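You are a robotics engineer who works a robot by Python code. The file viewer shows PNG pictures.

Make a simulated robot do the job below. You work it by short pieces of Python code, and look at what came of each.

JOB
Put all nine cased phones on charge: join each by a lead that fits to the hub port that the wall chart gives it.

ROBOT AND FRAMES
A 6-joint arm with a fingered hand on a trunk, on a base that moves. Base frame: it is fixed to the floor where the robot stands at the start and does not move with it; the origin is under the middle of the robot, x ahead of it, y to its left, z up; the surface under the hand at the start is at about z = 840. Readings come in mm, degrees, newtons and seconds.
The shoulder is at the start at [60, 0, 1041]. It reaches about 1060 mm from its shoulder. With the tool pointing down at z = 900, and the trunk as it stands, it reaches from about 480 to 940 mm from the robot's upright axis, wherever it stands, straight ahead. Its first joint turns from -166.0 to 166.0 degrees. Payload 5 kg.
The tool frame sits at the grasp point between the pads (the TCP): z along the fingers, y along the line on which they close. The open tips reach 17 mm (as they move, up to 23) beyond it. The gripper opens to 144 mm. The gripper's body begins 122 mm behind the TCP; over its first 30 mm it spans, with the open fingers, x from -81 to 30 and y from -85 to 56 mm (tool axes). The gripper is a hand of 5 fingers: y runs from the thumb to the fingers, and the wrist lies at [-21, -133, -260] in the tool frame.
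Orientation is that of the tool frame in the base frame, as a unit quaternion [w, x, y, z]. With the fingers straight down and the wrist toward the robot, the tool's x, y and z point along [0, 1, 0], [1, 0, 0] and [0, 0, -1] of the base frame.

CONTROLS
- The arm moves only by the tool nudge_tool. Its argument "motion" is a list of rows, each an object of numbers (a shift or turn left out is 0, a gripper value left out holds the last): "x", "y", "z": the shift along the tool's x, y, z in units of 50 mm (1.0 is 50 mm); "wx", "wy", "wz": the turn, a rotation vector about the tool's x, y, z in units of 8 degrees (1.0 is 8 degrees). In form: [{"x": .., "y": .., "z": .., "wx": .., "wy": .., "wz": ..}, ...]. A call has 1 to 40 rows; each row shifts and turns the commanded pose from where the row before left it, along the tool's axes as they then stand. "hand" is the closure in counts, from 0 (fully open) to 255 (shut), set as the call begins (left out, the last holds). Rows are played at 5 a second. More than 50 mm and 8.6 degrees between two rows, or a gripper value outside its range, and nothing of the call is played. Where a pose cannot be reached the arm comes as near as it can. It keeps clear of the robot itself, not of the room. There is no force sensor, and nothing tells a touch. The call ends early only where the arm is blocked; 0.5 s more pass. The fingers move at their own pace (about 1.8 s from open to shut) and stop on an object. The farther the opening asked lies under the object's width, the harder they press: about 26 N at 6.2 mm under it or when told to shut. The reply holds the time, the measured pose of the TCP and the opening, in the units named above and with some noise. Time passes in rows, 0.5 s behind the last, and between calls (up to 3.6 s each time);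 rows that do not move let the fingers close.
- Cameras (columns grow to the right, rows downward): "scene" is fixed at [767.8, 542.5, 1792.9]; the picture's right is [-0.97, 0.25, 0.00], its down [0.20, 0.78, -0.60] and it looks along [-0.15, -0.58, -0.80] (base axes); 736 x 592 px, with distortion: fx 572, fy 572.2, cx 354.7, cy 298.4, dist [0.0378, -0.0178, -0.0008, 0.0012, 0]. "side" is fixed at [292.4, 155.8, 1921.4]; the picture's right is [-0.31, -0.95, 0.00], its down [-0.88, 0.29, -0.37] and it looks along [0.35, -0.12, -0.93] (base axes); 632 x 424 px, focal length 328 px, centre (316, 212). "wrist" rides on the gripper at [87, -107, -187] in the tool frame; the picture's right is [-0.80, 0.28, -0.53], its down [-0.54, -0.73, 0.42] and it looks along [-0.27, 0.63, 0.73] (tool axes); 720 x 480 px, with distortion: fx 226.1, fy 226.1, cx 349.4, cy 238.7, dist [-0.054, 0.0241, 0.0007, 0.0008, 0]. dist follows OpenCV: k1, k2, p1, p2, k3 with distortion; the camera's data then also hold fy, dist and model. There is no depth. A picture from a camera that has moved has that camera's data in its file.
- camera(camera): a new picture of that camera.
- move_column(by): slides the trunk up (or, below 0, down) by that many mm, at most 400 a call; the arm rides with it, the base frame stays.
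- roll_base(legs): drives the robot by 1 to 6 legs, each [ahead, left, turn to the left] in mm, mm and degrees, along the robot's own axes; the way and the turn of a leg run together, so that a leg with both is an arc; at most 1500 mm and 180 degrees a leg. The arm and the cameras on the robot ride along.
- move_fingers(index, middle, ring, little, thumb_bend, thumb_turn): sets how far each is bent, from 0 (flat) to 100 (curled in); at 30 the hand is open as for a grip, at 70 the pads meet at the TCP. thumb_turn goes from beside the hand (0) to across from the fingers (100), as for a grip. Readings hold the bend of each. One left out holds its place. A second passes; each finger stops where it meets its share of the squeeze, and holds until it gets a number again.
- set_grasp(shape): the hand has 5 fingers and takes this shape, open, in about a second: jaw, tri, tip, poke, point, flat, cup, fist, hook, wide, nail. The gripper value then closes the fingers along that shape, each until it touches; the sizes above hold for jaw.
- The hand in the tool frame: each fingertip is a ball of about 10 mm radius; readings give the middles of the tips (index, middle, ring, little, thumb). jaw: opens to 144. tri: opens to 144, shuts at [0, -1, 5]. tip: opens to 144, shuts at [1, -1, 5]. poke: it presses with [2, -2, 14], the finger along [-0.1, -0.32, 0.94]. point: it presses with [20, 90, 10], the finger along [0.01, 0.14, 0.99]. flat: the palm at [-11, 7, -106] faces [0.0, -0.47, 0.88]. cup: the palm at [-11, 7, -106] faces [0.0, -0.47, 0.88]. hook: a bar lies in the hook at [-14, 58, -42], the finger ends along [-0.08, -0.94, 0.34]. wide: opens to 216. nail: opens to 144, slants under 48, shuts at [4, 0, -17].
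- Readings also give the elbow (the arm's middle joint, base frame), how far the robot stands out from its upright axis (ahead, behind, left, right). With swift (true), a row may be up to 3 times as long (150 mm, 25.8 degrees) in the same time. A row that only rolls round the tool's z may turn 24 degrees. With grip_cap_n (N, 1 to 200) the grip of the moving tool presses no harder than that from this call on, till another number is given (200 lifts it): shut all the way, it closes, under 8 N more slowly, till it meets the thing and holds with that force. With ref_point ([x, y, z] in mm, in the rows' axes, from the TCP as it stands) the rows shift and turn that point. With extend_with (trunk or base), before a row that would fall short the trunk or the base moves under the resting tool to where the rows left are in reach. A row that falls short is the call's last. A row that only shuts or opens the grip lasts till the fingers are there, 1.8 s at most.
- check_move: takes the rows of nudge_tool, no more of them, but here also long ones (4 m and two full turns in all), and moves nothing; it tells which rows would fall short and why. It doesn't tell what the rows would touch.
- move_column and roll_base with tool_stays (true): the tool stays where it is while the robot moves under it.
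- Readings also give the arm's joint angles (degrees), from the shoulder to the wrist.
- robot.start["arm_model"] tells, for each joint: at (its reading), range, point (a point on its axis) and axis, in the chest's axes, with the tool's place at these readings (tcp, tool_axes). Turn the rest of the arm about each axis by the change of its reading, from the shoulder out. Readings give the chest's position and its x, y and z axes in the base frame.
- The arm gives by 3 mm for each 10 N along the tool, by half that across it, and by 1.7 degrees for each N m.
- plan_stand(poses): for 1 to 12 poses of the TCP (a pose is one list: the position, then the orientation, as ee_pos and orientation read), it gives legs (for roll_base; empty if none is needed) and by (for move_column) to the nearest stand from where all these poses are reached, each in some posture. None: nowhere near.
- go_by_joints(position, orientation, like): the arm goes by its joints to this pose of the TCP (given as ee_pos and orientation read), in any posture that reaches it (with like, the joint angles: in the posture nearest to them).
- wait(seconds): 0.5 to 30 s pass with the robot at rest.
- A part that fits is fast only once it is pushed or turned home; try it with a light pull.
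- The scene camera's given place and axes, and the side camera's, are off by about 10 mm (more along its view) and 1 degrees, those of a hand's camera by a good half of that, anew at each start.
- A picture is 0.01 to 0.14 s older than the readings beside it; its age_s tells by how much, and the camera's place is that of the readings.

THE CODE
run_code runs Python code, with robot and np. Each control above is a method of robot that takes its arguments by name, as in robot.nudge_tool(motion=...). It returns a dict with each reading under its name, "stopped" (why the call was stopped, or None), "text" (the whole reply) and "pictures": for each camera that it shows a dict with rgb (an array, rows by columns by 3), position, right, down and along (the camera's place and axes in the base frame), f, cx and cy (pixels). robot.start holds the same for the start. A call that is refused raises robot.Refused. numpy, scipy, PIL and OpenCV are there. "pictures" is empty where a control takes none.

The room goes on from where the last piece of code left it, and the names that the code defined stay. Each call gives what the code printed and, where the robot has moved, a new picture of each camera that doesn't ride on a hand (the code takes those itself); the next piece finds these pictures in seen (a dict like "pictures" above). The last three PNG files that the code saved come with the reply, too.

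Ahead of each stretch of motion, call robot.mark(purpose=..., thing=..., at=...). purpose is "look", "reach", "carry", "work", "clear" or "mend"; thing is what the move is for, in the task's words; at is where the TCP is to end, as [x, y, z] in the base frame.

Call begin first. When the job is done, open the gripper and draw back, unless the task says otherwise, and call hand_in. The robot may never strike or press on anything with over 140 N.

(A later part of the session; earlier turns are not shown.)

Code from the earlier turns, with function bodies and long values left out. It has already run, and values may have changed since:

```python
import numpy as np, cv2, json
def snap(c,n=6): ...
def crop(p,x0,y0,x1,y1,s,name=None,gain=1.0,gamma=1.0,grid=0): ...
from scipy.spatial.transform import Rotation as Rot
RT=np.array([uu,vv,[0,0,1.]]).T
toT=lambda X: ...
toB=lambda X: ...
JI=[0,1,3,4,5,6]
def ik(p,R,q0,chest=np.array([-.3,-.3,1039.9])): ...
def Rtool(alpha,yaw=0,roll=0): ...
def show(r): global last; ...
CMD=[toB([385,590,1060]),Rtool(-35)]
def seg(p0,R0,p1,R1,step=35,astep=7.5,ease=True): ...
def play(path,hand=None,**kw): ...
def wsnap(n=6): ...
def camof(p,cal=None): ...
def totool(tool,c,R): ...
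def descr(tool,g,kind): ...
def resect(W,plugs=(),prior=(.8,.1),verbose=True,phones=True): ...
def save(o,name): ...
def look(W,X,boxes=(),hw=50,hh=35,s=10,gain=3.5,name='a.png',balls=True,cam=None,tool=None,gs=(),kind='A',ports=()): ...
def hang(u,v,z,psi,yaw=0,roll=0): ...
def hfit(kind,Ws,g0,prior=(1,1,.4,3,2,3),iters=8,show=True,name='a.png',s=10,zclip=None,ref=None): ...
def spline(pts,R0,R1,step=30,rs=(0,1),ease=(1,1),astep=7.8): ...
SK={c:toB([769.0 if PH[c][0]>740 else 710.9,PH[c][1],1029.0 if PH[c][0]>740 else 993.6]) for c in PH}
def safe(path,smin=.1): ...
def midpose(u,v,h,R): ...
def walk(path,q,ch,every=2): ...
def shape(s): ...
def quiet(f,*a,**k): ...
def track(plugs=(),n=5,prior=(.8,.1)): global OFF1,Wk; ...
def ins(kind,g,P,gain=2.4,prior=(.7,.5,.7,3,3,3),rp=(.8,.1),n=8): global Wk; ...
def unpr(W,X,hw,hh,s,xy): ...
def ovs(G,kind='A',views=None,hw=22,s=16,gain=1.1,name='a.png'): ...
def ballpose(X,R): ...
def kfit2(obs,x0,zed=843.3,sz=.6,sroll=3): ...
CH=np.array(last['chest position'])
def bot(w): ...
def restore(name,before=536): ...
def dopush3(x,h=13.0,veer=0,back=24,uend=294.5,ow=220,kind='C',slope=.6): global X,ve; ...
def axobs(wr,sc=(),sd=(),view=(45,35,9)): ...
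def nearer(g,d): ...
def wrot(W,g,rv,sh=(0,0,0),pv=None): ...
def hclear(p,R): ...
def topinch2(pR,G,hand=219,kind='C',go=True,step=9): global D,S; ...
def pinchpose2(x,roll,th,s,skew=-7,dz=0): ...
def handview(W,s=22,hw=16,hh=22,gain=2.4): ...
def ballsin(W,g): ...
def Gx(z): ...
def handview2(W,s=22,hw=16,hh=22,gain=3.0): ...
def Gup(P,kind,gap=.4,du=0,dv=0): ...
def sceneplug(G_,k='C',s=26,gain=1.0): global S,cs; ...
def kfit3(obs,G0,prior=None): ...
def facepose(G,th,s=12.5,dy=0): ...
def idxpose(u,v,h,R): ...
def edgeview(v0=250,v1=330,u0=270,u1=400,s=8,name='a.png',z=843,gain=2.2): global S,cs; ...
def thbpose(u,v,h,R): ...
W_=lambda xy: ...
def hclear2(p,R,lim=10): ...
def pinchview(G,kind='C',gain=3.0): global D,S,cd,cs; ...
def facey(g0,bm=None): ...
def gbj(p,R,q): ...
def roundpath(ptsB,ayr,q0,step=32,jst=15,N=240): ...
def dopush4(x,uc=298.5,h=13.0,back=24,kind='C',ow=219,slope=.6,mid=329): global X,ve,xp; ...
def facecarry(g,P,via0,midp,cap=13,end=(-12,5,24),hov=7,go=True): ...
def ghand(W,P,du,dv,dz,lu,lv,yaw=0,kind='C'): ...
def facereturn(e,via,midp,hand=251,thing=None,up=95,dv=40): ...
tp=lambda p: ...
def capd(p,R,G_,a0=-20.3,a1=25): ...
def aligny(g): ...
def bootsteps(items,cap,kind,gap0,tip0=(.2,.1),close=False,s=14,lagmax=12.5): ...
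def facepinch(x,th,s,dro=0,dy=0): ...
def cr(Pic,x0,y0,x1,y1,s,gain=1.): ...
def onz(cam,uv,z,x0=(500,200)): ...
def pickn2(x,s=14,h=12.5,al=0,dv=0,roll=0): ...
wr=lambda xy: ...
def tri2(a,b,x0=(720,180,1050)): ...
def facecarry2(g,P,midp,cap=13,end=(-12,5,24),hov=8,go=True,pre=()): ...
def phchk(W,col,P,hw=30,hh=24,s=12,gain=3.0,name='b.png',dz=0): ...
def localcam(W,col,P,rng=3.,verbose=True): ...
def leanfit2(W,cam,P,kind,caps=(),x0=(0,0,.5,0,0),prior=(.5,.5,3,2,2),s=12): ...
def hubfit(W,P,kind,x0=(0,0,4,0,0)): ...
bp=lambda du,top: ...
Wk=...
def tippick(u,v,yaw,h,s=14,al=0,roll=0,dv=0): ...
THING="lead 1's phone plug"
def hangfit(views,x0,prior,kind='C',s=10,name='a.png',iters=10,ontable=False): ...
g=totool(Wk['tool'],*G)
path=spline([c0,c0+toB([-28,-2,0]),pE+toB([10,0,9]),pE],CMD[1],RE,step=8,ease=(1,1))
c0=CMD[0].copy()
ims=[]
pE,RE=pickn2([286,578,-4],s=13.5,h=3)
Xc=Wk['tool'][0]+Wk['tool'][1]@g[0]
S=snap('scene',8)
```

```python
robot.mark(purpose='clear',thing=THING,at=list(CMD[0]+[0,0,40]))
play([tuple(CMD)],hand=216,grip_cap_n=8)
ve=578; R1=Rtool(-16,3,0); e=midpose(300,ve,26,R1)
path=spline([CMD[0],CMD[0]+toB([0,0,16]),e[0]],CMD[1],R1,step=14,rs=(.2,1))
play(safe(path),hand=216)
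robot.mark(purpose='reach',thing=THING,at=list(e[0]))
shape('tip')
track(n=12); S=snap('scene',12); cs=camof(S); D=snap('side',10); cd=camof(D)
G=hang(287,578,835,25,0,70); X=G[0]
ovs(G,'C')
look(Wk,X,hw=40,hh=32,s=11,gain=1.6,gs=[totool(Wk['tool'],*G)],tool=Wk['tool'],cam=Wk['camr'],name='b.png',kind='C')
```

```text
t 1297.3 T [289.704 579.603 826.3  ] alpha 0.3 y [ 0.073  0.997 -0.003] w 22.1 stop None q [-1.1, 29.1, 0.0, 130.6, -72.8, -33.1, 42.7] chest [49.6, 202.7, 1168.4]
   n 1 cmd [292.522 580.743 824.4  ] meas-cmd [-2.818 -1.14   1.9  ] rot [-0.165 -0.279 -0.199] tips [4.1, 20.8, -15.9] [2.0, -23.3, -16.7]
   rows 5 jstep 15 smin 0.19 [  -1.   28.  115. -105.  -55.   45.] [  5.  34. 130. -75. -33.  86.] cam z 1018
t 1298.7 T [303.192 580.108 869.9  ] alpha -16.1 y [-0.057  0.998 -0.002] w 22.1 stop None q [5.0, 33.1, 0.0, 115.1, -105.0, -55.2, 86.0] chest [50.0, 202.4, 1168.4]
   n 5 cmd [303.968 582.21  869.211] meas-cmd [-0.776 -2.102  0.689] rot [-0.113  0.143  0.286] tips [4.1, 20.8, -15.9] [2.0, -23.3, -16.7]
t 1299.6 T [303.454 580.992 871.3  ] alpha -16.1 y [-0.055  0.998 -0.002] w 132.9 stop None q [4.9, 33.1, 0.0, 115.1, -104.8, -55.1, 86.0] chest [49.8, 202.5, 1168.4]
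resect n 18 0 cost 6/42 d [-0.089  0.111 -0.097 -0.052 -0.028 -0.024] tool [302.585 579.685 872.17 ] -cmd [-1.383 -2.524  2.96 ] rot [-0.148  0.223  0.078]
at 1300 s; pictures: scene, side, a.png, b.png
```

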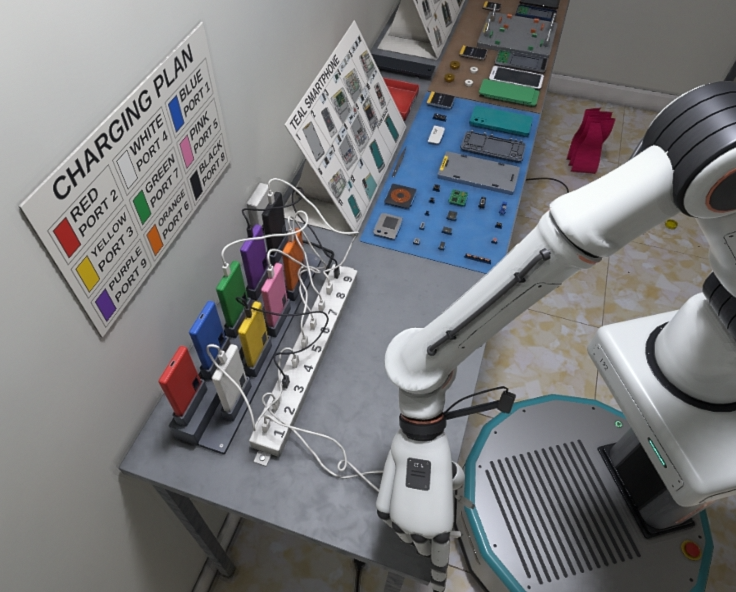

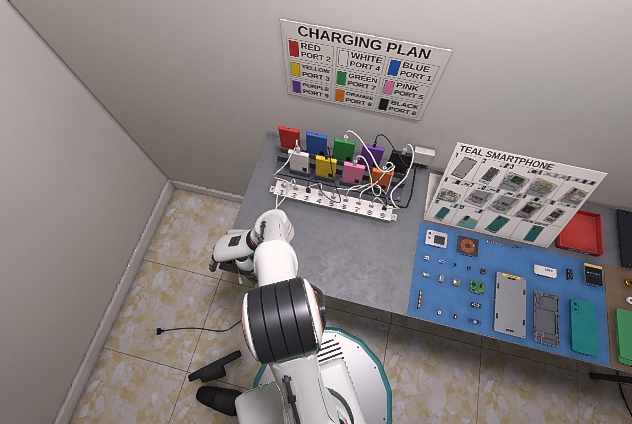

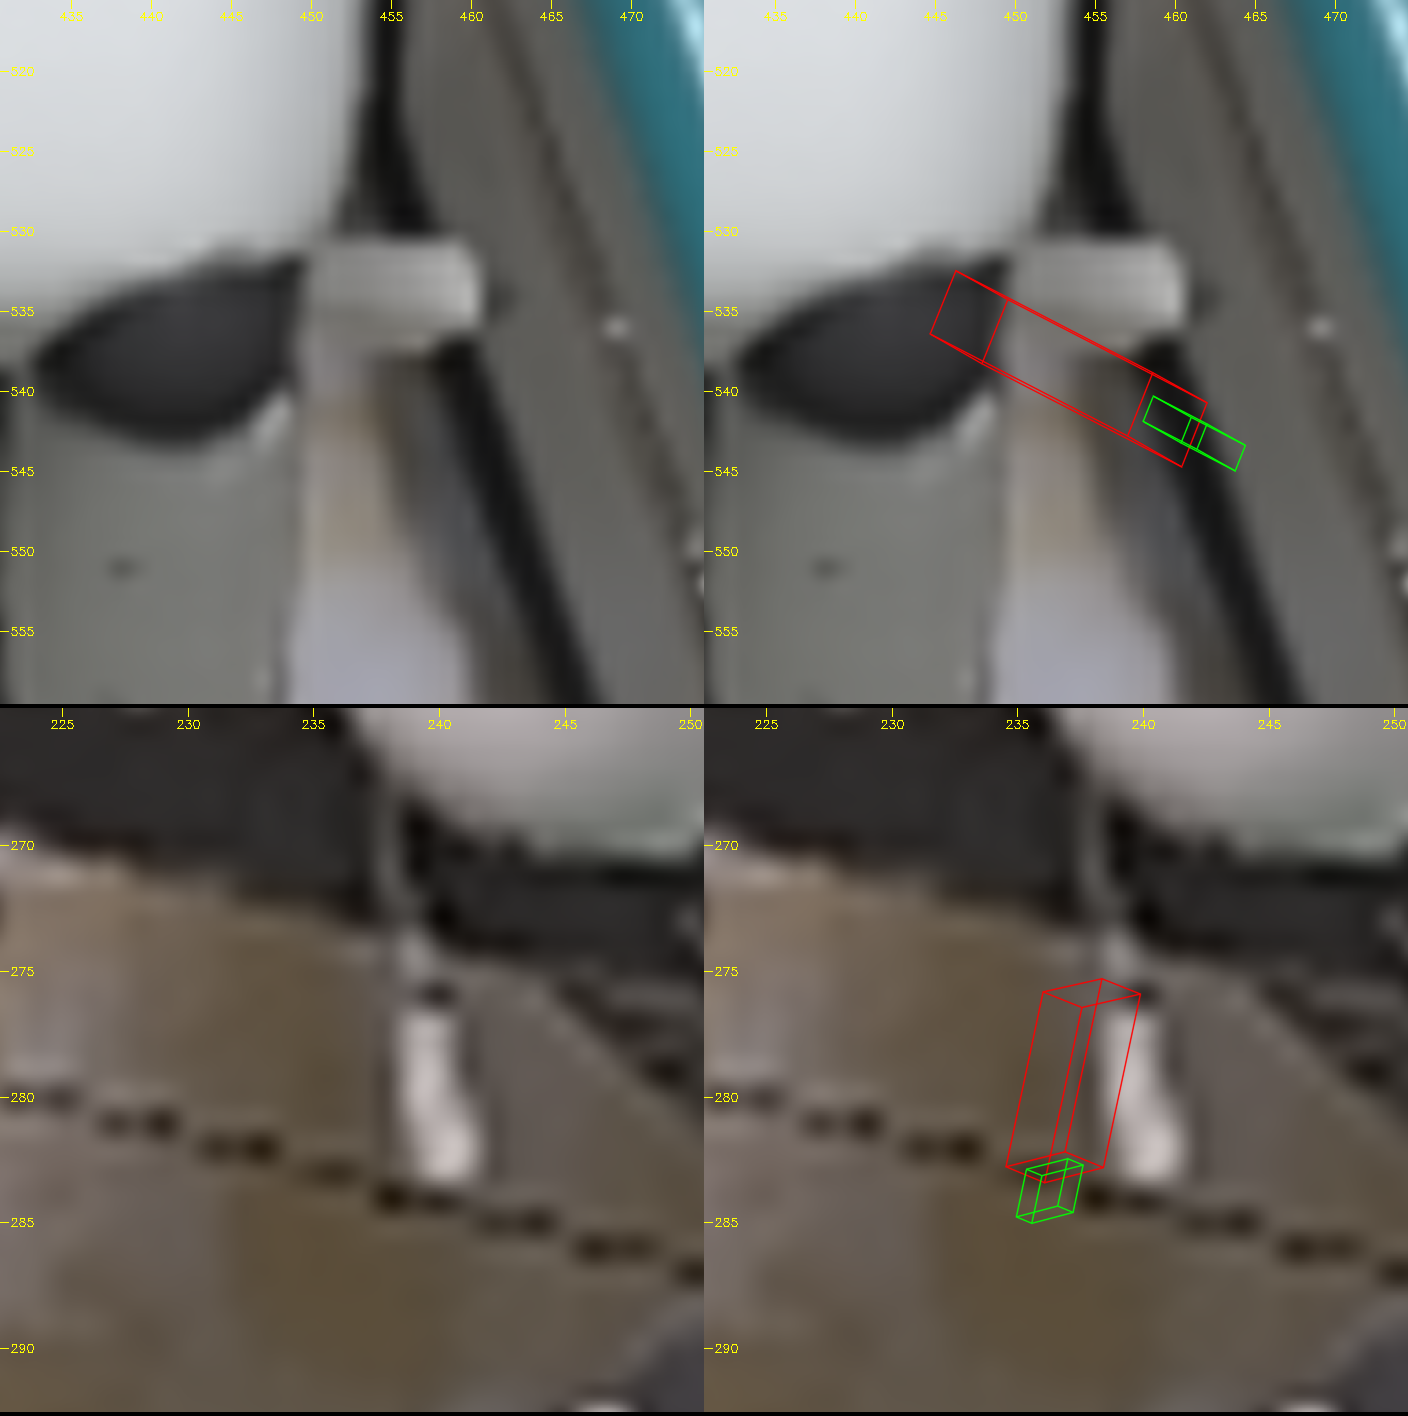

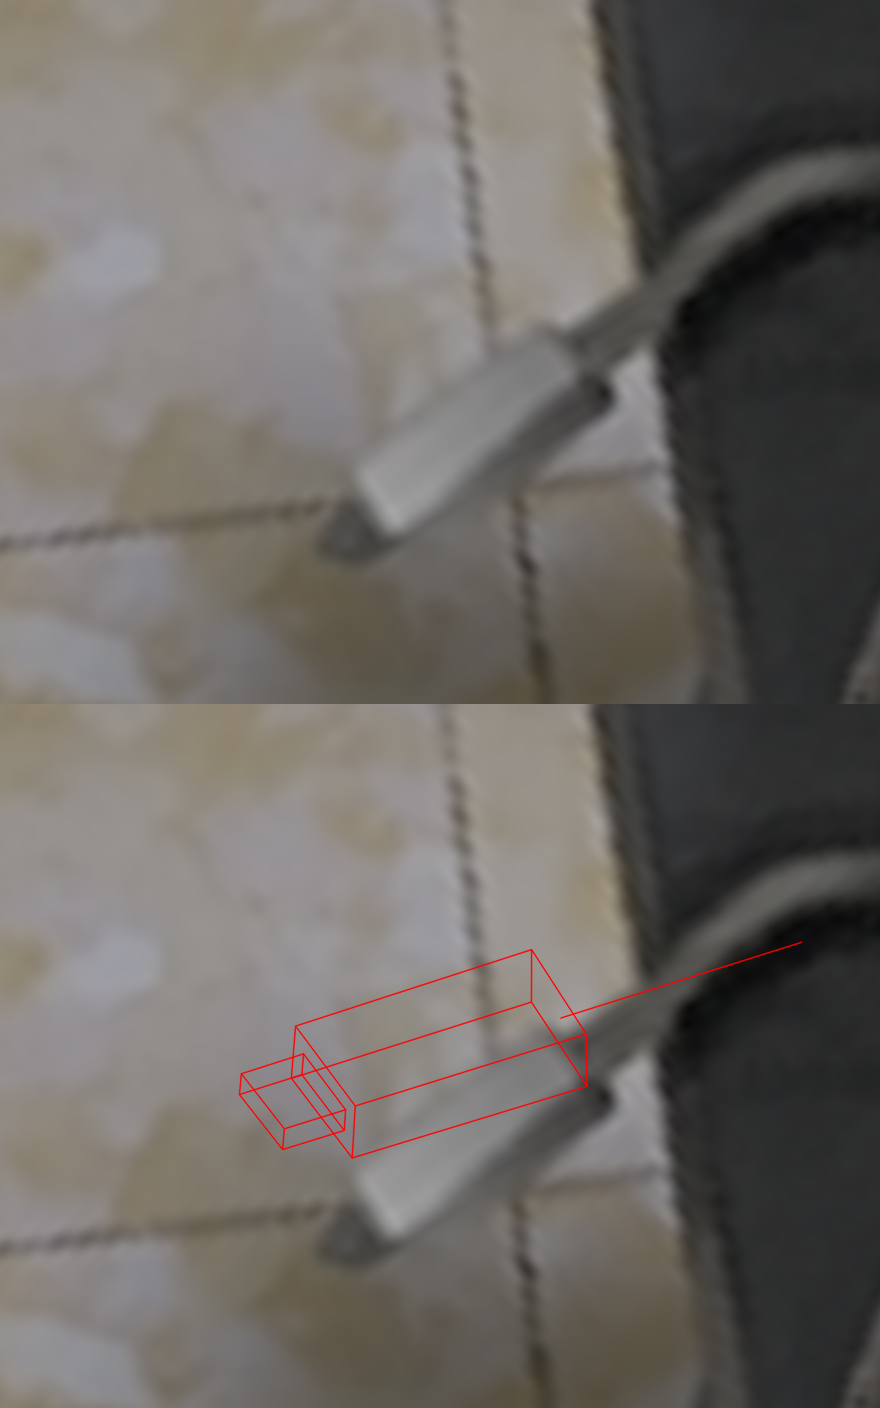

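```python
a_,b_,c_=11.6,5.6,3.05; vw=(40,32,11); wr=lambda xy:np.ravel(unpr(Wk,X,*vw,xy))
obs=[(Wk['camr'],wr(xy),m) for xy,m in [((358,470),(-a_,b_,-c_)),((398,533),(-a_,b_,c_)),((543,326),(a_,b_,-c_)),((580,380),(a_,b_,c_)),((611,398),(a_,-b_,c_)),((324,545),(-18.3,3.8,0))]]
obs+=[(cs,np.array([459.8,530.8]),(-a_,b_,c_)),(cs,np.array([460.5,535.7]),(-a_,b_,-c_)),(cs,np.array([457.3,537.6]),(-a_,-b_,-c_)),(cs,np.array([462.4,534.2]),(-18.3,3.8,0)),(cd,np.array([239.3,276.7]),(a_,b_,0)),(cd,np.array([240.3,283.3]),(-a_,b_,0))]
x=kfit2(obs,[289,569,835,25,20,100],sz=20,sroll=1e4); G=hang(*x); print((RT.T@G[1]).round(2))
ovs(G,'C',hw=15,s=22)
look(Wk,X,hw=40,hh=32,s=11,gain=2.2,gs=[totool(Wk['tool'],*G)],tool=Wk['tool'],cam=Wk['camr'],name='b.png',kind='C')
OFF1=np.array([-1.5,-2.6,2.8])
for th in (35,40,45):
  for dro in (0,-10,-20,-28):
    e=facepinch(x,th,13.8,dro,0); q,er,sm=ik(*e,np.array(last['joint angles'],float),CH); print(th,dro,hclear2(*e,7),q[JI].round(),round(sm,2),toT(e[1][:,1]).round(2))
```

```text
kfit [290.2 571.2 830.5  23.8  24.2  94.5] res [-1.1  0.1 -1.  -0.7  0.5  0.1  0.6  0.1  0.7 -0.1 -0.9  0.  -0.6  0.5 -0.3 -0.5 -0.7  0.2  0.2 -0.4 -0.3 -0.7 -0.1 -0.4] [ 0.  -0.2]
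[[ 0.83 -0.33  0.44]
 [ 0.37 -0.24 -0.9 ]
 [ 0.4   0.91 -0.07]]
35 0 {4: 3.6, 8: -1.1, 16: -2.7, 18: -13.0} [   4.   55.   89. -110.  -87.  100.] 0.35 [-0.44  0.9   0.07]
35 -10 {3: 3.5, 4: -3.7, 5: -0.0, 8: 4.3, 16: -1.6, 18: -9.7} [   2.   52.   91. -117.  -79.  107.] 0.36 [-0.37  0.92 -0.09]
35 -20 {1: 6.9, 3: -4.1, 4: -10.8, 5: -6.9, 16: -0.3, 18: -4.9} [  -1.   49.   93. -124.  -73.  116.] 0.36 [-0.3   0.92 -0.24]
35 -28 {1: 3.7, 3: -10.2, 4: -14.0, 5: -11.9, 16: 0.9, 18: -1.1} [  -3.   48.   93. -131.  -69.  125.] 0.36 [-0.23  0.9  -0.36]
40 0 {8: 0.2, 16: -2.7, 18: -13.0} [   4.   51.   94. -111.  -81.   93.] 0.37 [-0.44  0.9   0.07]
40 -10 {3: 6.9, 4: 1.6, 8: 5.6, 16: -1.5, 18: -9.0} [   2.   48.   96. -118.  -73.  101.] 0.37 [-0.37  0.92 -0.09]
40 -20 {3: -1.0, 4: -5.7, 5: 1.0, 16: -0.2, 18: -4.0} [  -2.   46.   97. -126.  -67.  111.] 0.37 [-0.3   0.92 -0.24]
40 -28 {1: 6.3, 3: -7.2, 4: -11.3, 5: -4.3, 16: 1.0, 18: -0.2} [  -4.   45.   97. -133.  -63.  121.] 0.37 [-0.23  0.9  -0.36]
45 0 {8: 1.3, 16: -2.6, 18: -13.0} [   4.   48.   99. -111.  -75.   86.] 0.37 [-0.44  0.9   0.07]
45 -10 {4: 6.7, 8: 6.7, 16: -1.5, 18: -8.2} [   1.   44.  101. -118.  -67.   95.] 0.37 [-0.37  0.92 -0.09]
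45 -20 {3: 2.2, 4: -0.8, 16: -0.2, 18: -3.1} [  -3.   42.  102. -127.  -60.  106.] 0.37 [-0.3   0.92 -0.24]
45 -28 {3: -4.5, 4: -6.7, 5: 2.9, 16: 1.0, 18: 0.7} [  -6.   42.  101. -135.  -57.  117.] 0.36 [-0.23  0.9  -0.36]
at 1300 s; pictures: a.png, b.png
```

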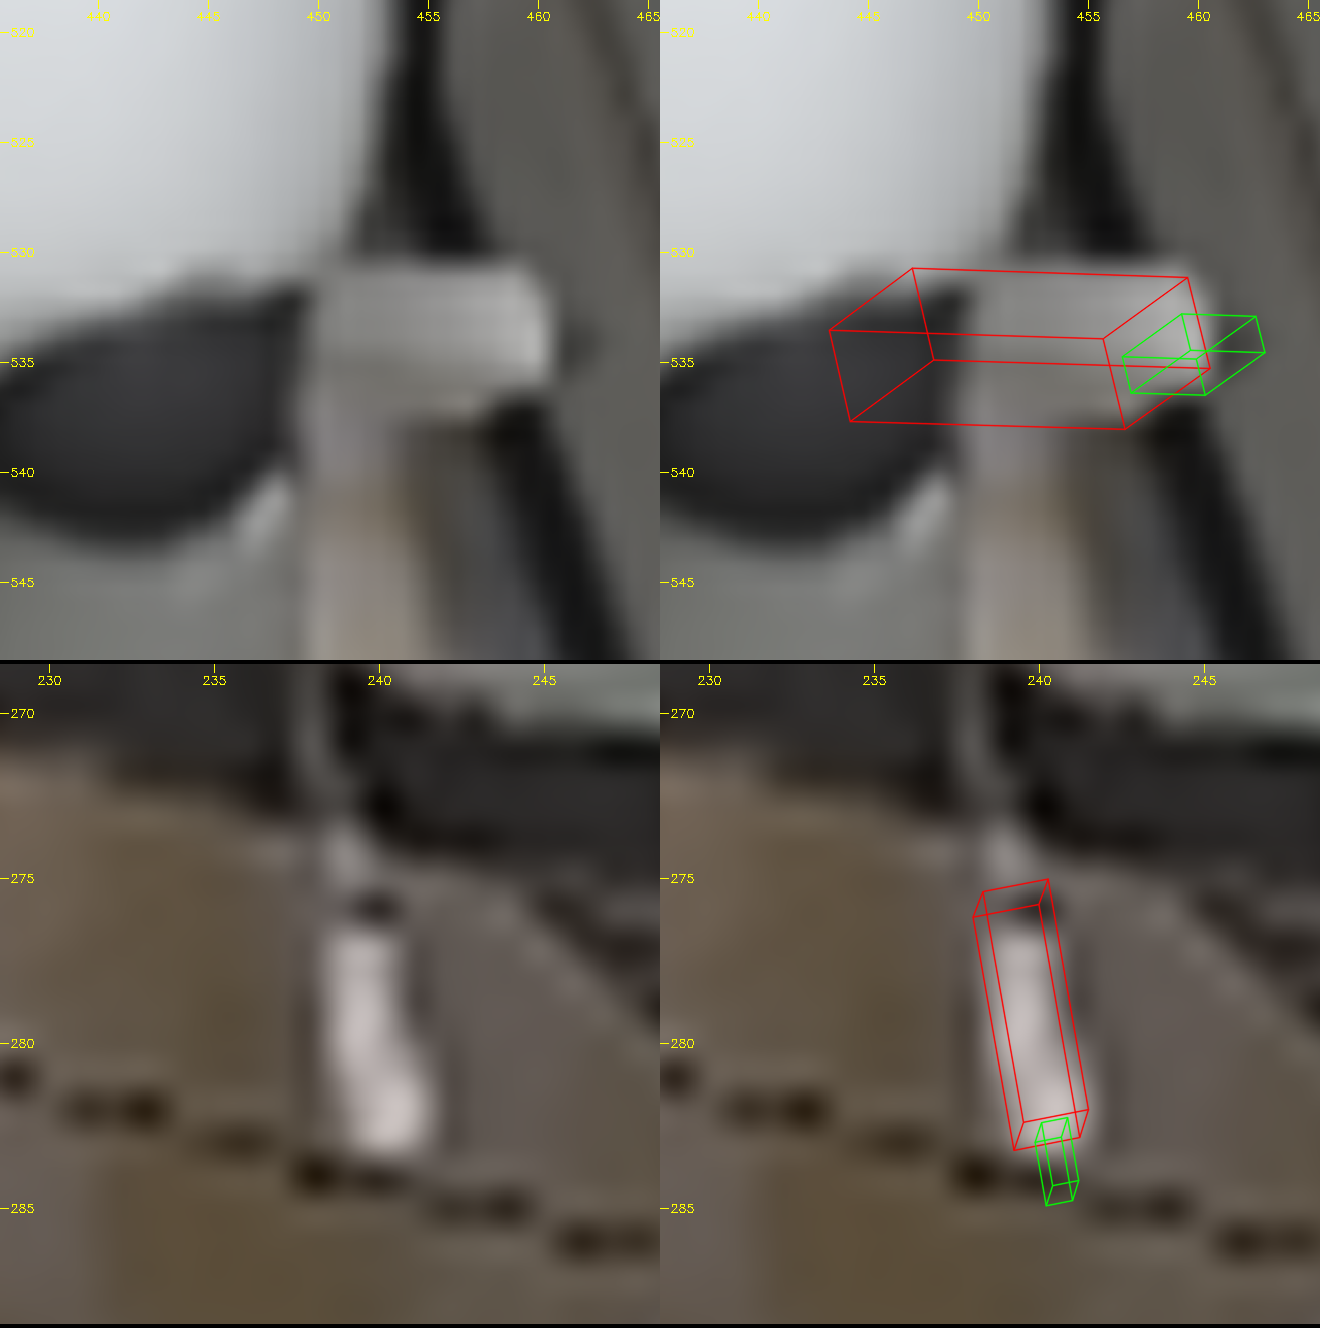

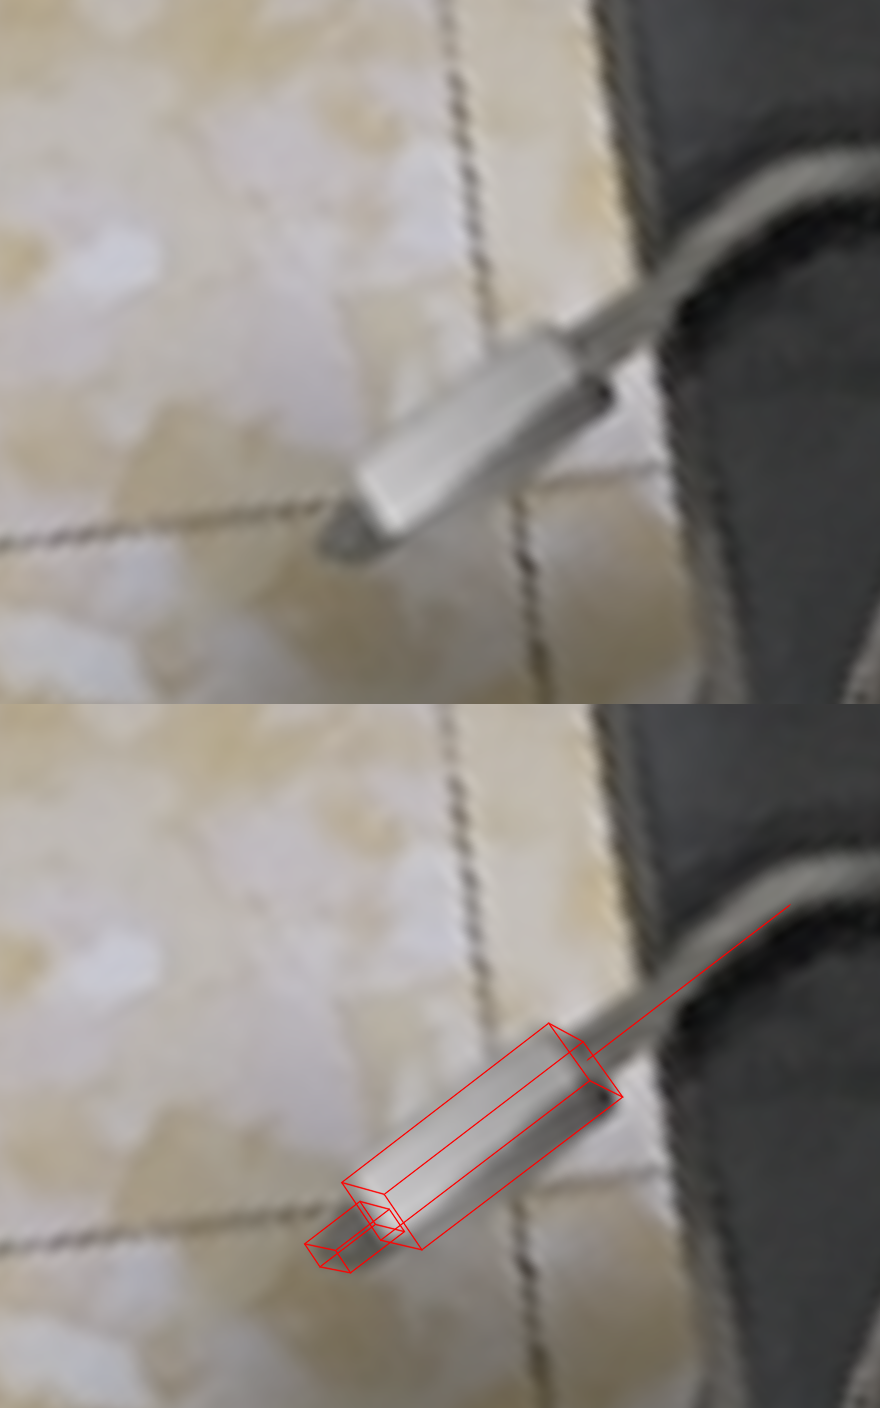

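```python
x=kfit2(obs,x,sz=.7,sroll=1e4,zed=843.0)
xa=hangfit([(Wk,Wk['camr']),(D,cd)],x,(1,1,1,4,4,8),name='a.png')
def bestpinch(x,s=13.8,mm=22,ths=(34,44),verbose=8,face=True,als=range(-40,11,3),yaws=range(-40,41,3),rolls=range(-45,31,3)):
    G_=hang(*x); n=G_[1][:,2 if face else 1]; ex=G_[1][:,0]; b=G_[0]+ex*(s-11.9); out=[]
    for al in als:
        for yw in yaws:
            for ro in rolls:
                R=Rtool(al,yw,ro); mis=np.degrees(np.arccos(min(1,abs(R[:,1]@n))))
                if mis>mm: continue
                t=R.T@ex; th=np.degrees(np.arctan2(-t[0],-t[2]))
                if not ths[0]<=th<=ths[1]: continue
                e=ballpose(b,R); c=min(hclear2(*e).values(),default=10); out.append((round(min(c,4)-.12*mis-.05*abs(th-36),2),c,al,yw,ro,round(mis),round(th)))
    out.sort(reverse=True)
    for o in out[:verbose]: print(o)
    return out
o1=bestpinch(xa,mm=28,ths=(32,50))
```

```text
kfit [290.2 570.7 832.3  28.9  21.8  96.5] res [-1.1  0.  -1.1 -0.7  0.2  0.   0.1  0.2  1.2 -0.2 -0.7 -0.2 -0.4  0.3 -0.2 -0.7 -1.1  0.1  0.1 -0.3 -0.1 -0.5 -0.1 -0.4] [ 0.  -0.4]
hangfit [290.6 570.5 832.3  30.5  22.8  90.8] cost 2.15
(np.float64(0.57), 4.0, -13, 2, -15, 26, 42)
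(np.float64(0.48), 4.1, -13, -1, -12, 27, 41)
(np.float64(0.44), 4.1, -7, 2, -12, 25, 48)
(np.float64(0.44), 4.0, -10, -1, -9, 26, 45)
(np.float64(0.42), 4.1, -10, 2, -15, 26, 45)
(np.float64(0.33), 4.8, -10, -1, -12, 27, 44)
(np.float64(0.29), 4.6, -7, -1, -9, 26, 48)
(np.float64(0.29), 3.7, -10, 2, -12, 25, 45)
at 1300 s; pictures: a.png
```

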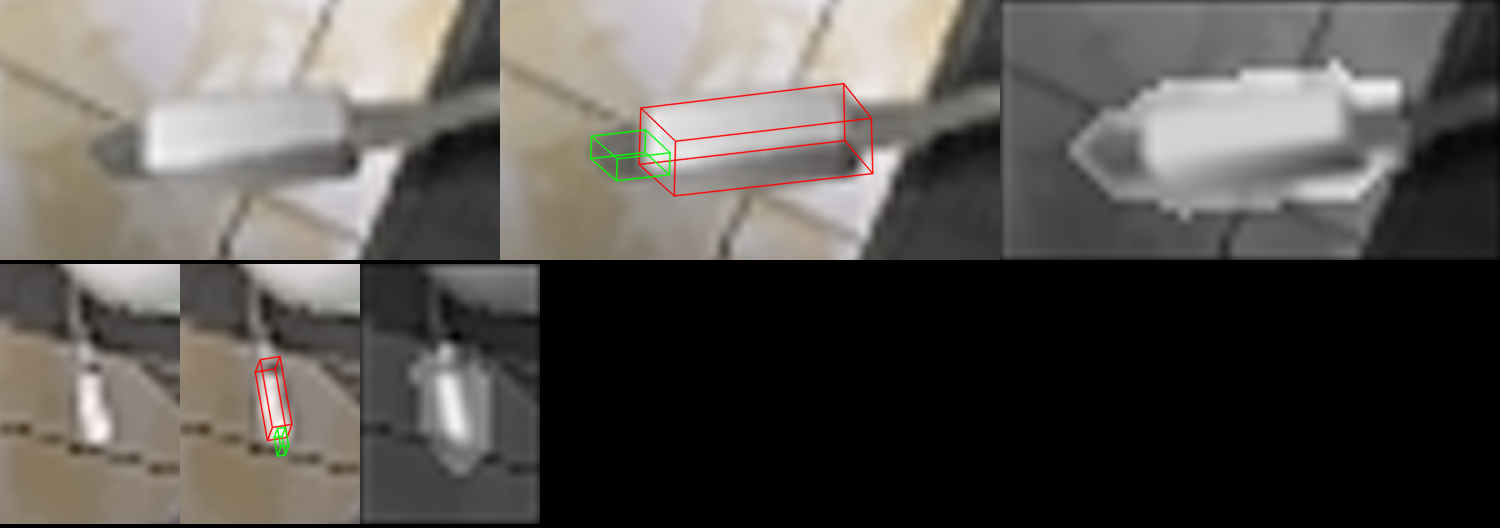

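```python
x=xa; G=hang(*x); b=G[0]+G[1][:,0]*(13.6-11.9)
cand=[o for o in o1 if o[1]>=2.4 and o[6]<=43]; cand.sort(key=lambda o:(o[5],o[6])); print(cand[:5])
R=Rtool(*cand[0][2:5]); e=ballpose(b,R); print(hclear2(*e,8))
a0=(e[0]-R[:,2]*22+toB([-3,0,2]),R)
p1=[(CMD[0]+(a0[0]-CMD[0])*t,(Rot.from_matrix(CMD[1])*Rot.from_rotvec(Rot.from_matrix(CMD[1].T@R).as_rotvec()*t)).as_matrix()) for t in (.04,.12,.25,.42,.6,.78,.92,1)]
p2=seg(a0[0],R,e[0],R,step=6)
print([min(hclear2(*q).values(),default=99) for q in p1+p2]); safe(p1+p2)
robot.mark(purpose='reach',thing=THING,at=list(e[0]))
play(p1,hand=223,grip_cap_n=26); print(last['gripper_width'])
if last['gripper_width']>26: play([a0],hand=223)
play(p2+[p2[-1]],hand=223); pinchview(G,gain=2.2)
```

```text
[(np.float64(-0.56), 2.5, -16, 5, -15, 24, 40), (np.float64(-0.11), 3.1, -13, 5, -15, 24, 43), (np.float64(-0.61), 2.5, -16, 2, -12, 25, 39), (np.float64(-0.16), 3.1, -13, 2, -12, 25, 42), (np.float64(-0.74), 2.6, -13, -1, -6, 25, 43)]
{1: 6.3, 3: 5.2, 4: 4.4, 16: 3.3, 18: 2.5}
[99, 99, 99, 99, 99, 99, 9.4, 9.2, 8.5, 7.0, 4.5, 3.1, 3.0, 2.5]
   rows 14 jstep 5 smin 0.33 [  -3.   34.  109. -127.  -54.   87.] [   5.   37.  115. -105.  -48.  109.] cam z 1059
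t 1301.8 T [296.875 578.643 859.3  ] alpha -15.0 y [-0.089  0.961 -0.261] w 20.0 stop None q [-2.7, 34.4, 0.0, 109.5, -126.8, -50.5, 109.3] chest [49.9, 202.8, 1168.4]
   n 8 cmd [297.894 581.976 856.745] meas-cmd [-1.019 -3.333  2.555] rot [-0.124 -0.139  0.302] tips [2.0, 12.1, 3.3] [-0.7, -16.7, 2.9]
20.0
t 1303.6 T [294.794 574.678 836.6  ] alpha -14.9 y [-0.088  0.962 -0.259] w 16.0 stop None q [-2.3, 36.6, 0.0, 110.3, -125.4, -48.0, 105.3] chest [49.9, 202.7, 1168.4]
   n 7 cmd [295.33  575.994 834.318] meas-cmd [-0.535 -1.317  2.282] rot [ 0.018 -0.212  0.293] tips [1.6, 18.5, 5.5] [0.4, -20.5, 5.4]
resect n 18 0 cost 6/42 d [-0.028  0.018 -0.038 -0.034 -0.     0.068] tool [293.265 573.891 837.086] -cmd [-2.065 -2.103  2.767] rot [-0.052 -0.119  0.332]
balls in plug [array([  2.7,  -7.3, -18.7]), array([-1.1,  7. , 17.4]), array([ 1.4,  0.1, -0.7])]
at 1304 s; pictures: scene, side, b.png, a.png
```

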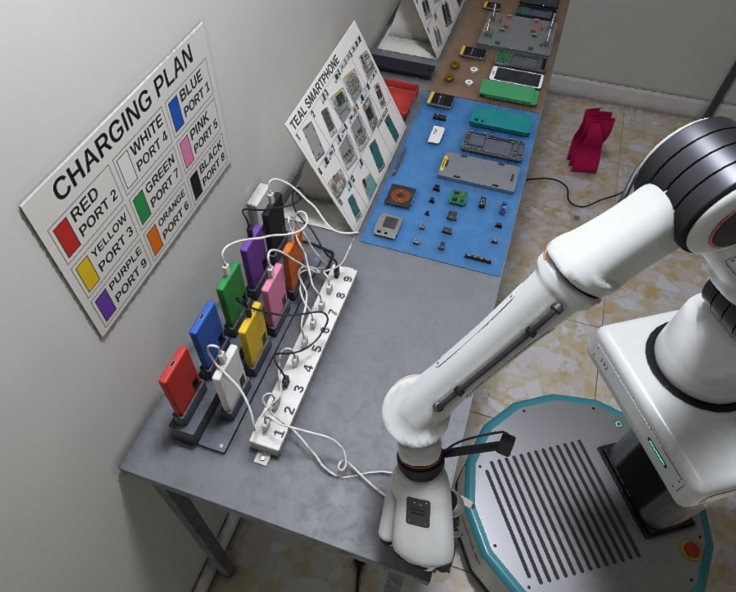

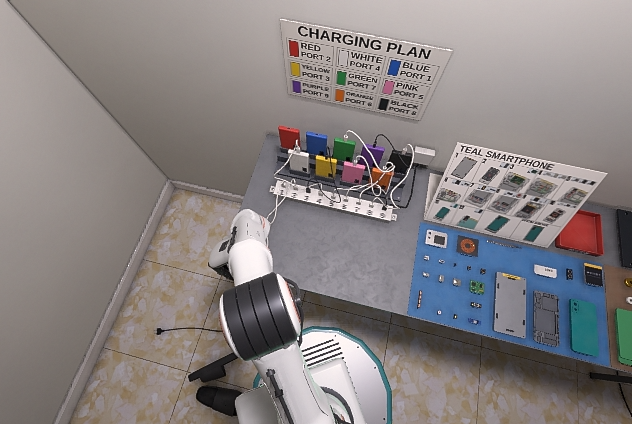

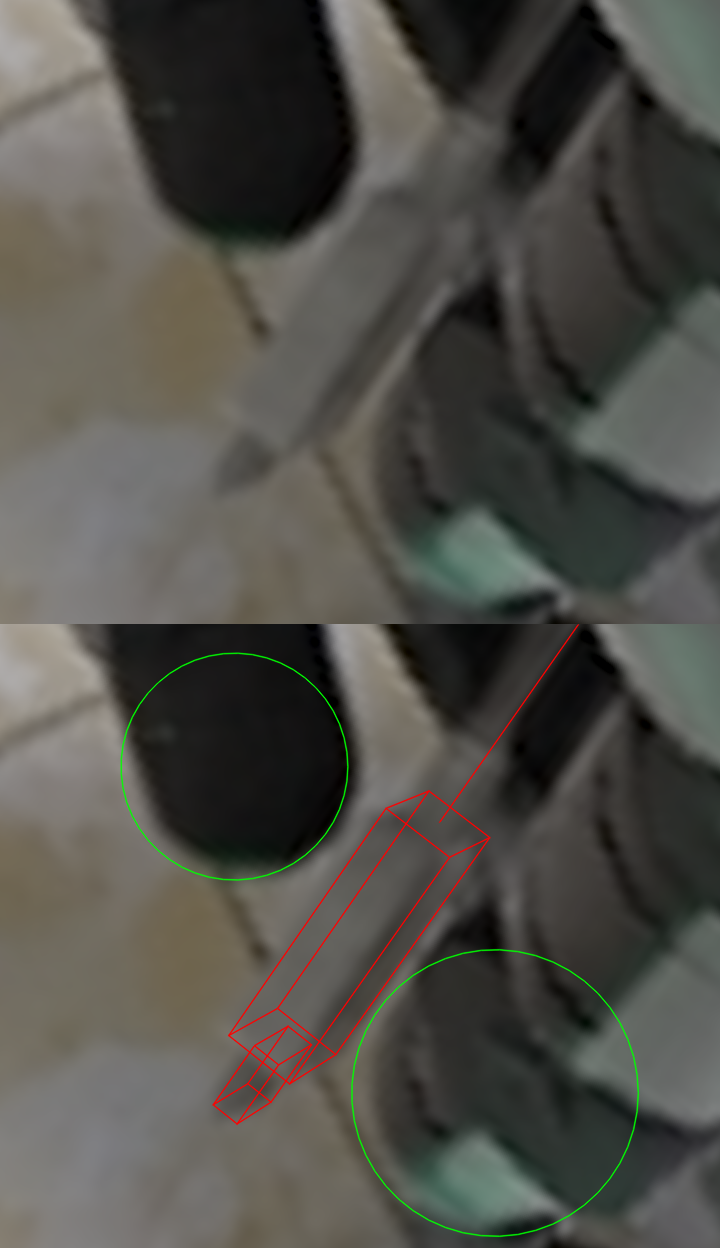

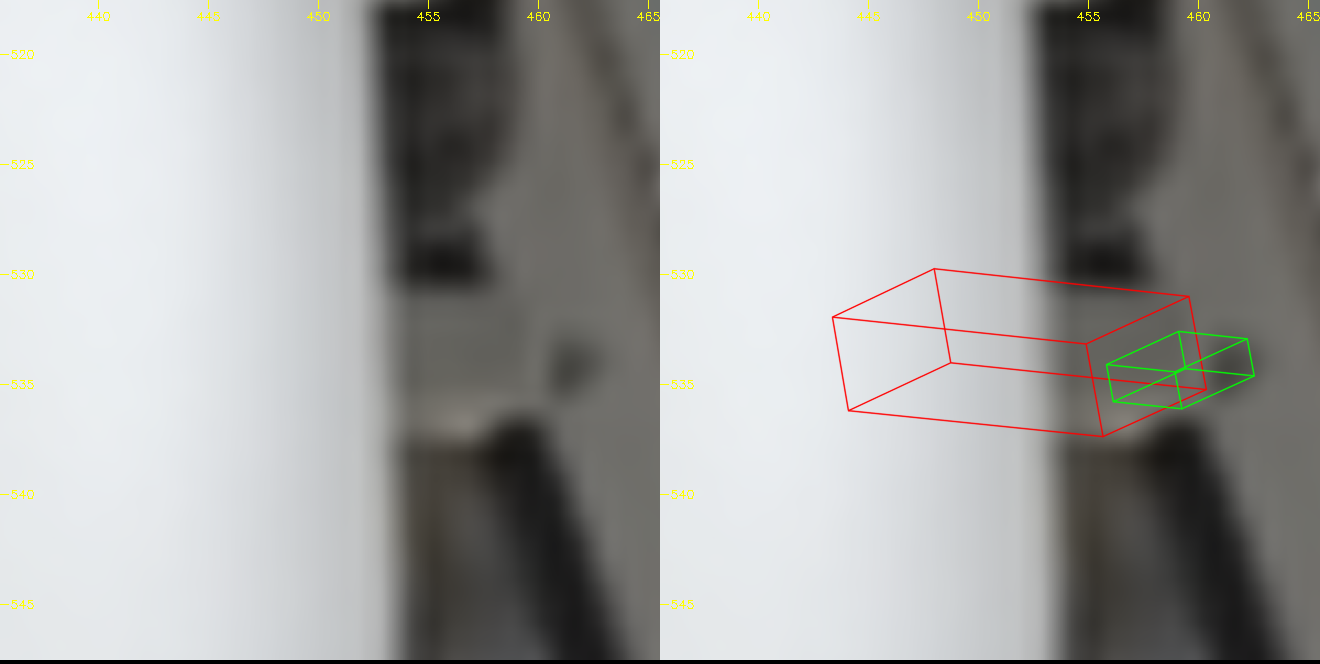

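```python
play([(CMD[0]+toB([.3,-.3,.3]),CMD[1])]*4,hand=255,grip_cap_n=12)
Wk=wsnap(14); resect(Wk)
ft=np.array(Wk['read']['fingertips']); print(ft[0],ft[4],np.linalg.norm(ft[0]-ft[4]),last['gripper_width'])
g00=totool(Wk['tool'],*G)
g=hfit('C',[Wk],facey(g00),prior=(1.2,1.2,.6,3,4,5),iters=12)
descr(Wk['tool'],g,'C')
P=SK['blue']; print(toT(P))
c0=CMD[0].copy()
for via in [(400,470,985),(420,430,1000)]:
  pre=spline([c0,c0+toB([-3,0,14]),c0+toB([8,-4,55]),toB(via)],CMD[1],Rtool(-3,-5,3),step=30,rs=(.08,1),ease=(1,0))
  try: Rw=facecarry2(g,P,(570,400,1150),end=(-10,5,40),go=False,pre=pre)
  except Exception as ex: print('fail',repr(ex))
```

```text
t 1305.5 T [294.626 574.569 836.4  ] alpha -14.9 y [-0.088  0.962 -0.259] w 5.6 stop None q [-2.2, 36.5, 0.0, 110.2, -125.5, -48.1, 105.4] chest [49.9, 202.7, 1168.4]
   n 4 cmd [295.63  575.694 834.618] meas-cmd [-1.003 -1.125  1.782] rot [ 0.018 -0.212  0.293] tips [1.8, 11.8, 5.8] [-0.3, -12.5, 3.7]
resect n 18 0 cost 6/42 d [-0.034  0.172 -0.023 -0.122 -0.004  0.043] tool [293.931 573.521 837.825] -cmd [-1.699 -2.173  3.207] rot [-0.051 -0.139  0.34 ]
[ 1.8 11.8  5.8] [ -0.3 -12.5   3.7] 24.480808810168018 5.6
hfit d [-0.262  1.813 -0.756 -0.628  3.959 -0.884] cost 0.81 tip [15.397 -1.213 19.718] balls [  1.9  -1.  -11.7] [ 3.2 -1.5 12.8]
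   centre [289.212 571.911 833.274] tip [274.28  566.668 823.888] axis [81.2 28.5 51. ] wide [-56.8  17.7  80.4]
[ 769.     430.814 1029.   ]
  min {'slab': 4, 'leg': 45, 'slip': 781, 'hub': 202, 'ph': 218, 'wall': 364, 'ph2': 269, 'cords': 84, 'base': 570, 'floor': 850}
(40, -50, 22) 25 0.067 [   3.   -8.   45. -109.  -78. -123.] [ 22.  55. 136. 145. -12.  84.] [   3.   55.   45.  145.  -78. -123.]
(38, -50, 26) 25 0.1 [   3.   -8.   45. -109.  -78. -123.] [ 23.  55. 138. 145. -18.  84.] [   3.   55.   45.  145.  -78. -123.]
(35, -50, 19) 26 0.042 [   3.   -7.   45. -109.  -78. -123.] [ 22.  55. 132. 145.  -7.  84.] [   3.   55.   45.  145.  -78. -123.]
(42, -50, 28) 24 0.108 [   2.   -9.   45. -109.  -78. -123.] [ 23.  55. 140. 145. -19.  84.] [   3.   55.   45.  145.  -78. -123.]
[[607, 403, 1133], [633, 404, 1131], [656, 407, 1126], [678, 412, 1118], [699, 417, 1108], [720, 423, 1098], [737, 429, 1088], [750, 433, 1081], [760, 436, 1075], [762, 436, 1069], [764, 434, 1060], [766, 433, 1050], [769, 432, 1040], [770, 431, 1035]]
  min {'slab': 4, 'leg': 45, 'slip': 781, 'hub': 202, 'ph': 45, 'wall': 19, 'ph2': 15, 'cords': 84, 'base': 570, 'floor': 850}
   rows 38 jstep 15 smin 0.11 [  -2.   -8.   45. -126.  -78. -123.] [ 23.  59. 140. 145. -20. 108.] cam z 1073
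  min {'slab': 3, 'leg': 45, 'slip': 780, 'hub': 200, 'ph': 203, 'wall': 344, 'ph2': 250, 'cords': 81, 'base': 570, 'floor': 849}
(40, -50, 22) 26 0.068 [   2.   -8.   45. -111.  -78. -123.] [ 27.  55. 135. 145. -12.  86.] [   3.   55.   45.  145.  -78. -123.]
(38, -50, 26) 25 0.101 [   3.   -8.   45. -111.  -78. -123.] [ 27.  55. 137. 145. -18.  86.] [   3.   55.   45.  145.  -78. -123.]
(35, -50, 19) 27 0.042 [   3.   -7.   45. -111.  -78. -123.] [ 27.  55. 132. 145.  -7.  86.] [   3.   55.   45.  145.  -78. -123.]
(42, -50, 28) 24 0.111 [   2.   -9.   45. -111.  -78. -123.] [ 27.  55. 139. 145. -20.  86.] [   3.   55.   45.  145.  -78. -123.]
[[603, 406, 1132], [628, 407, 1131], [652, 411, 1125], [675, 415, 1117], [697, 420, 1108], [718, 425, 1097], [736, 430, 1088], [750, 433, 1080], [760, 436, 1075], [762, 436, 1069], [764, 434, 1060], [766, 433, 1050], [769, 432, 1040], [770, 431, 1035]]
  min {'slab': 3, 'leg': 45, 'slip': 780, 'hub': 200, 'ph': 45, 'wall': 19, 'ph2': 15, 'cords': 81, 'base': 570, 'floor': 849}
   rows 40 jstep 15 smin 0.11 [  -2.   -9.   45. -126.  -78. -123.] [ 27.  59. 139. 145. -20. 109.] cam z 1072
at 1306 s; pictures: scene, side, a.png
```

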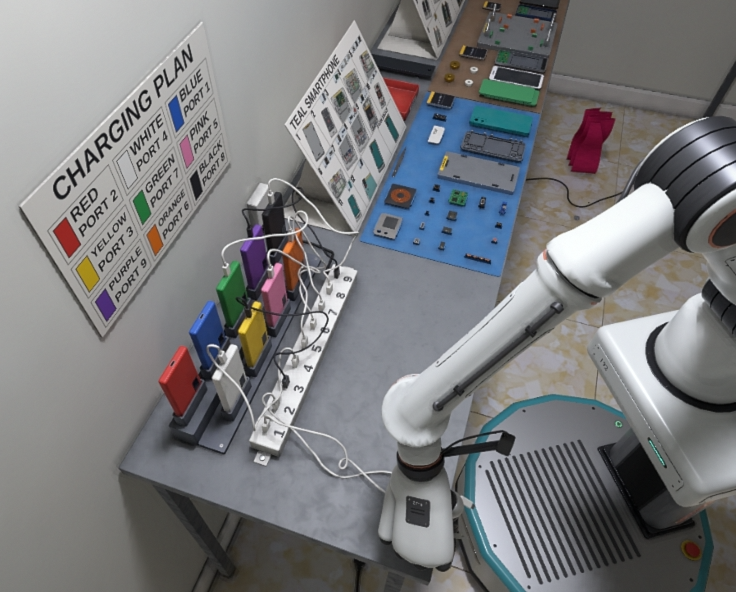

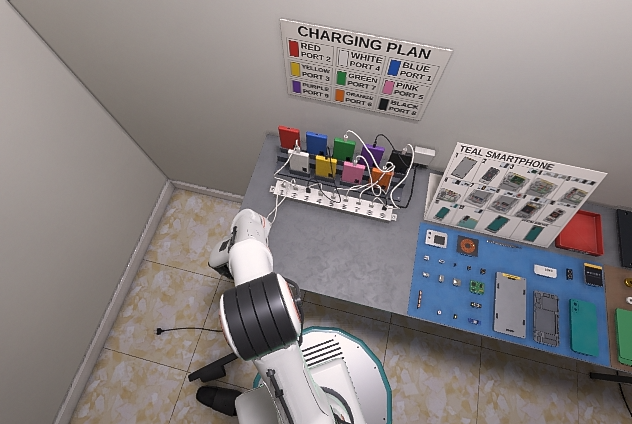

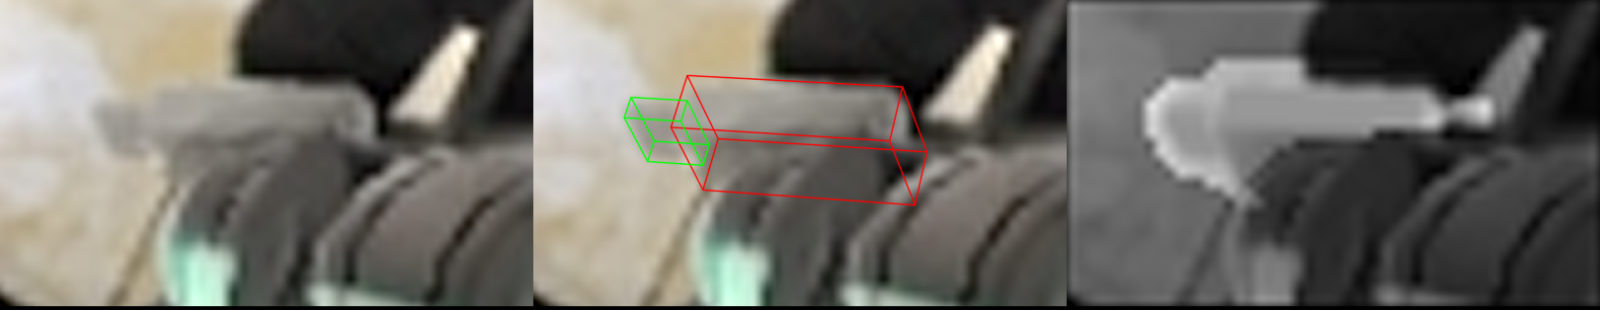

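```python
pre=spline([c0,c0+toB([-3,0,14]),c0+toB([8,-4,55]),toB((400,470,985))],CMD[1],Rtool(-3,-5,3),step=30,rs=(.08,1),ease=(1,0))
RwF=facecarry2(g,P,(570,400,1150),end=(-10,5,40),pre=pre)
g=ins('C',g,P,prior=(1,.8,.6,3,3,3),gain=2.6)
ft=np.array(Wk['read']['fingertips']); print(ft[0],ft[4],np.linalg.norm(ft[0]-ft[4]))
save(crop(Wk,60,100,480,480,3,gain=2.0),'c.png')
```

```text
min {'slab': 4, 'leg': 45, 'slip': 781, 'hub': 202, 'ph': 218, 'wall': 364, 'ph2': 269, 'cords': 84, 'base': 570, 'floor': 850}
(40, -50, 22) 25 0.067 [   3.   -8.   45. -109.  -78. -123.] [ 22.  55. 136. 145. -12.  84.] [   3.   55.   45.  145.  -78. -123.]
(38, -50, 26) 25 0.1 [   3.   -8.   45. -109.  -78. -123.] [ 23.  55. 138. 145. -18.  84.] [   3.   55.   45.  145.  -78. -123.]
(35, -50, 19) 26 0.042 [   3.   -7.   45. -109.  -78. -123.] [ 22.  55. 132. 145.  -7.  84.] [   3.   55.   45.  145.  -78. -123.]
(42, -50, 28) 24 0.108 [   2.   -9.   45. -109.  -78. -123.] [ 23.  55. 140. 145. -19.  84.] [   3.   55.   45.  145.  -78. -123.]
[[607, 403, 1133], [633, 404, 1131], [656, 407, 1126], [678, 412, 1118], [699, 417, 1108], [720, 423, 1098], [737, 429, 1088], [750, 433, 1081], [760, 436, 1075], [762, 436, 1069], [764, 434, 1060], [766, 433, 1050], [769, 432, 1040], [770, 431, 1035]]
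  min {'slab': 4, 'leg': 45, 'slip': 781, 'hub': 202, 'ph': 45, 'wall': 19, 'ph2': 15, 'cords': 84, 'base': 570, 'floor': 850}
   rows 38 jstep 15 smin 0.11 [  -2.   -8.   45. -126.  -78. -123.] [ 23.  59. 140. 145. -20. 108.] cam z 1073
t 1313.7 T [ 769.233  430.848 1061.9  ] alpha 5.0 y [0.997 0.016 0.073] w 6.2 stop None q [3.8, 57.5, 0.0, 46.8, 141.8, -74.6, -121.3] chest [51.1, 201.9, 1168.8]
   n 39 cmd [ 769.573  432.581 1059.81 ] meas-cmd [-0.34  -1.733  2.09 ] rot [-0.153 -0.234  0.254] tips [2.0, 11.2, 4.9] [-0.8, -11.3, 2.4]
resect n 4 9 cost 79/246 d [ 0.721 -0.065  0.07  -0.04   0.026 -0.084] tool [ 769.542  431.11  1060.951] -cmd [-0.031 -1.471  1.141] rot [-0.193 -0.158  0.213]
hfit d [-0.004  0.743  0.066  0.832  0.721 -0.712] cost 0.97 tip [16.12  -1.5   19.067] balls [  2.5  -1.2 -11. ] [ 4.4 -1.6 11.7]
   centre [ 770.023  430.565 1054.34 ] tip [ 769.84   430.73  1035.942] axis [  1.   -0.9 100. ] wide [ -1.8 100.    0.9]
   tip-target [ 0.84 -0.08  6.94]
[ 2.  11.2  4.9] [ -0.8 -11.3   2.4] 22.810962276940444
at 1314 s; pictures: scene, side, a.png, b.png, c.png
```

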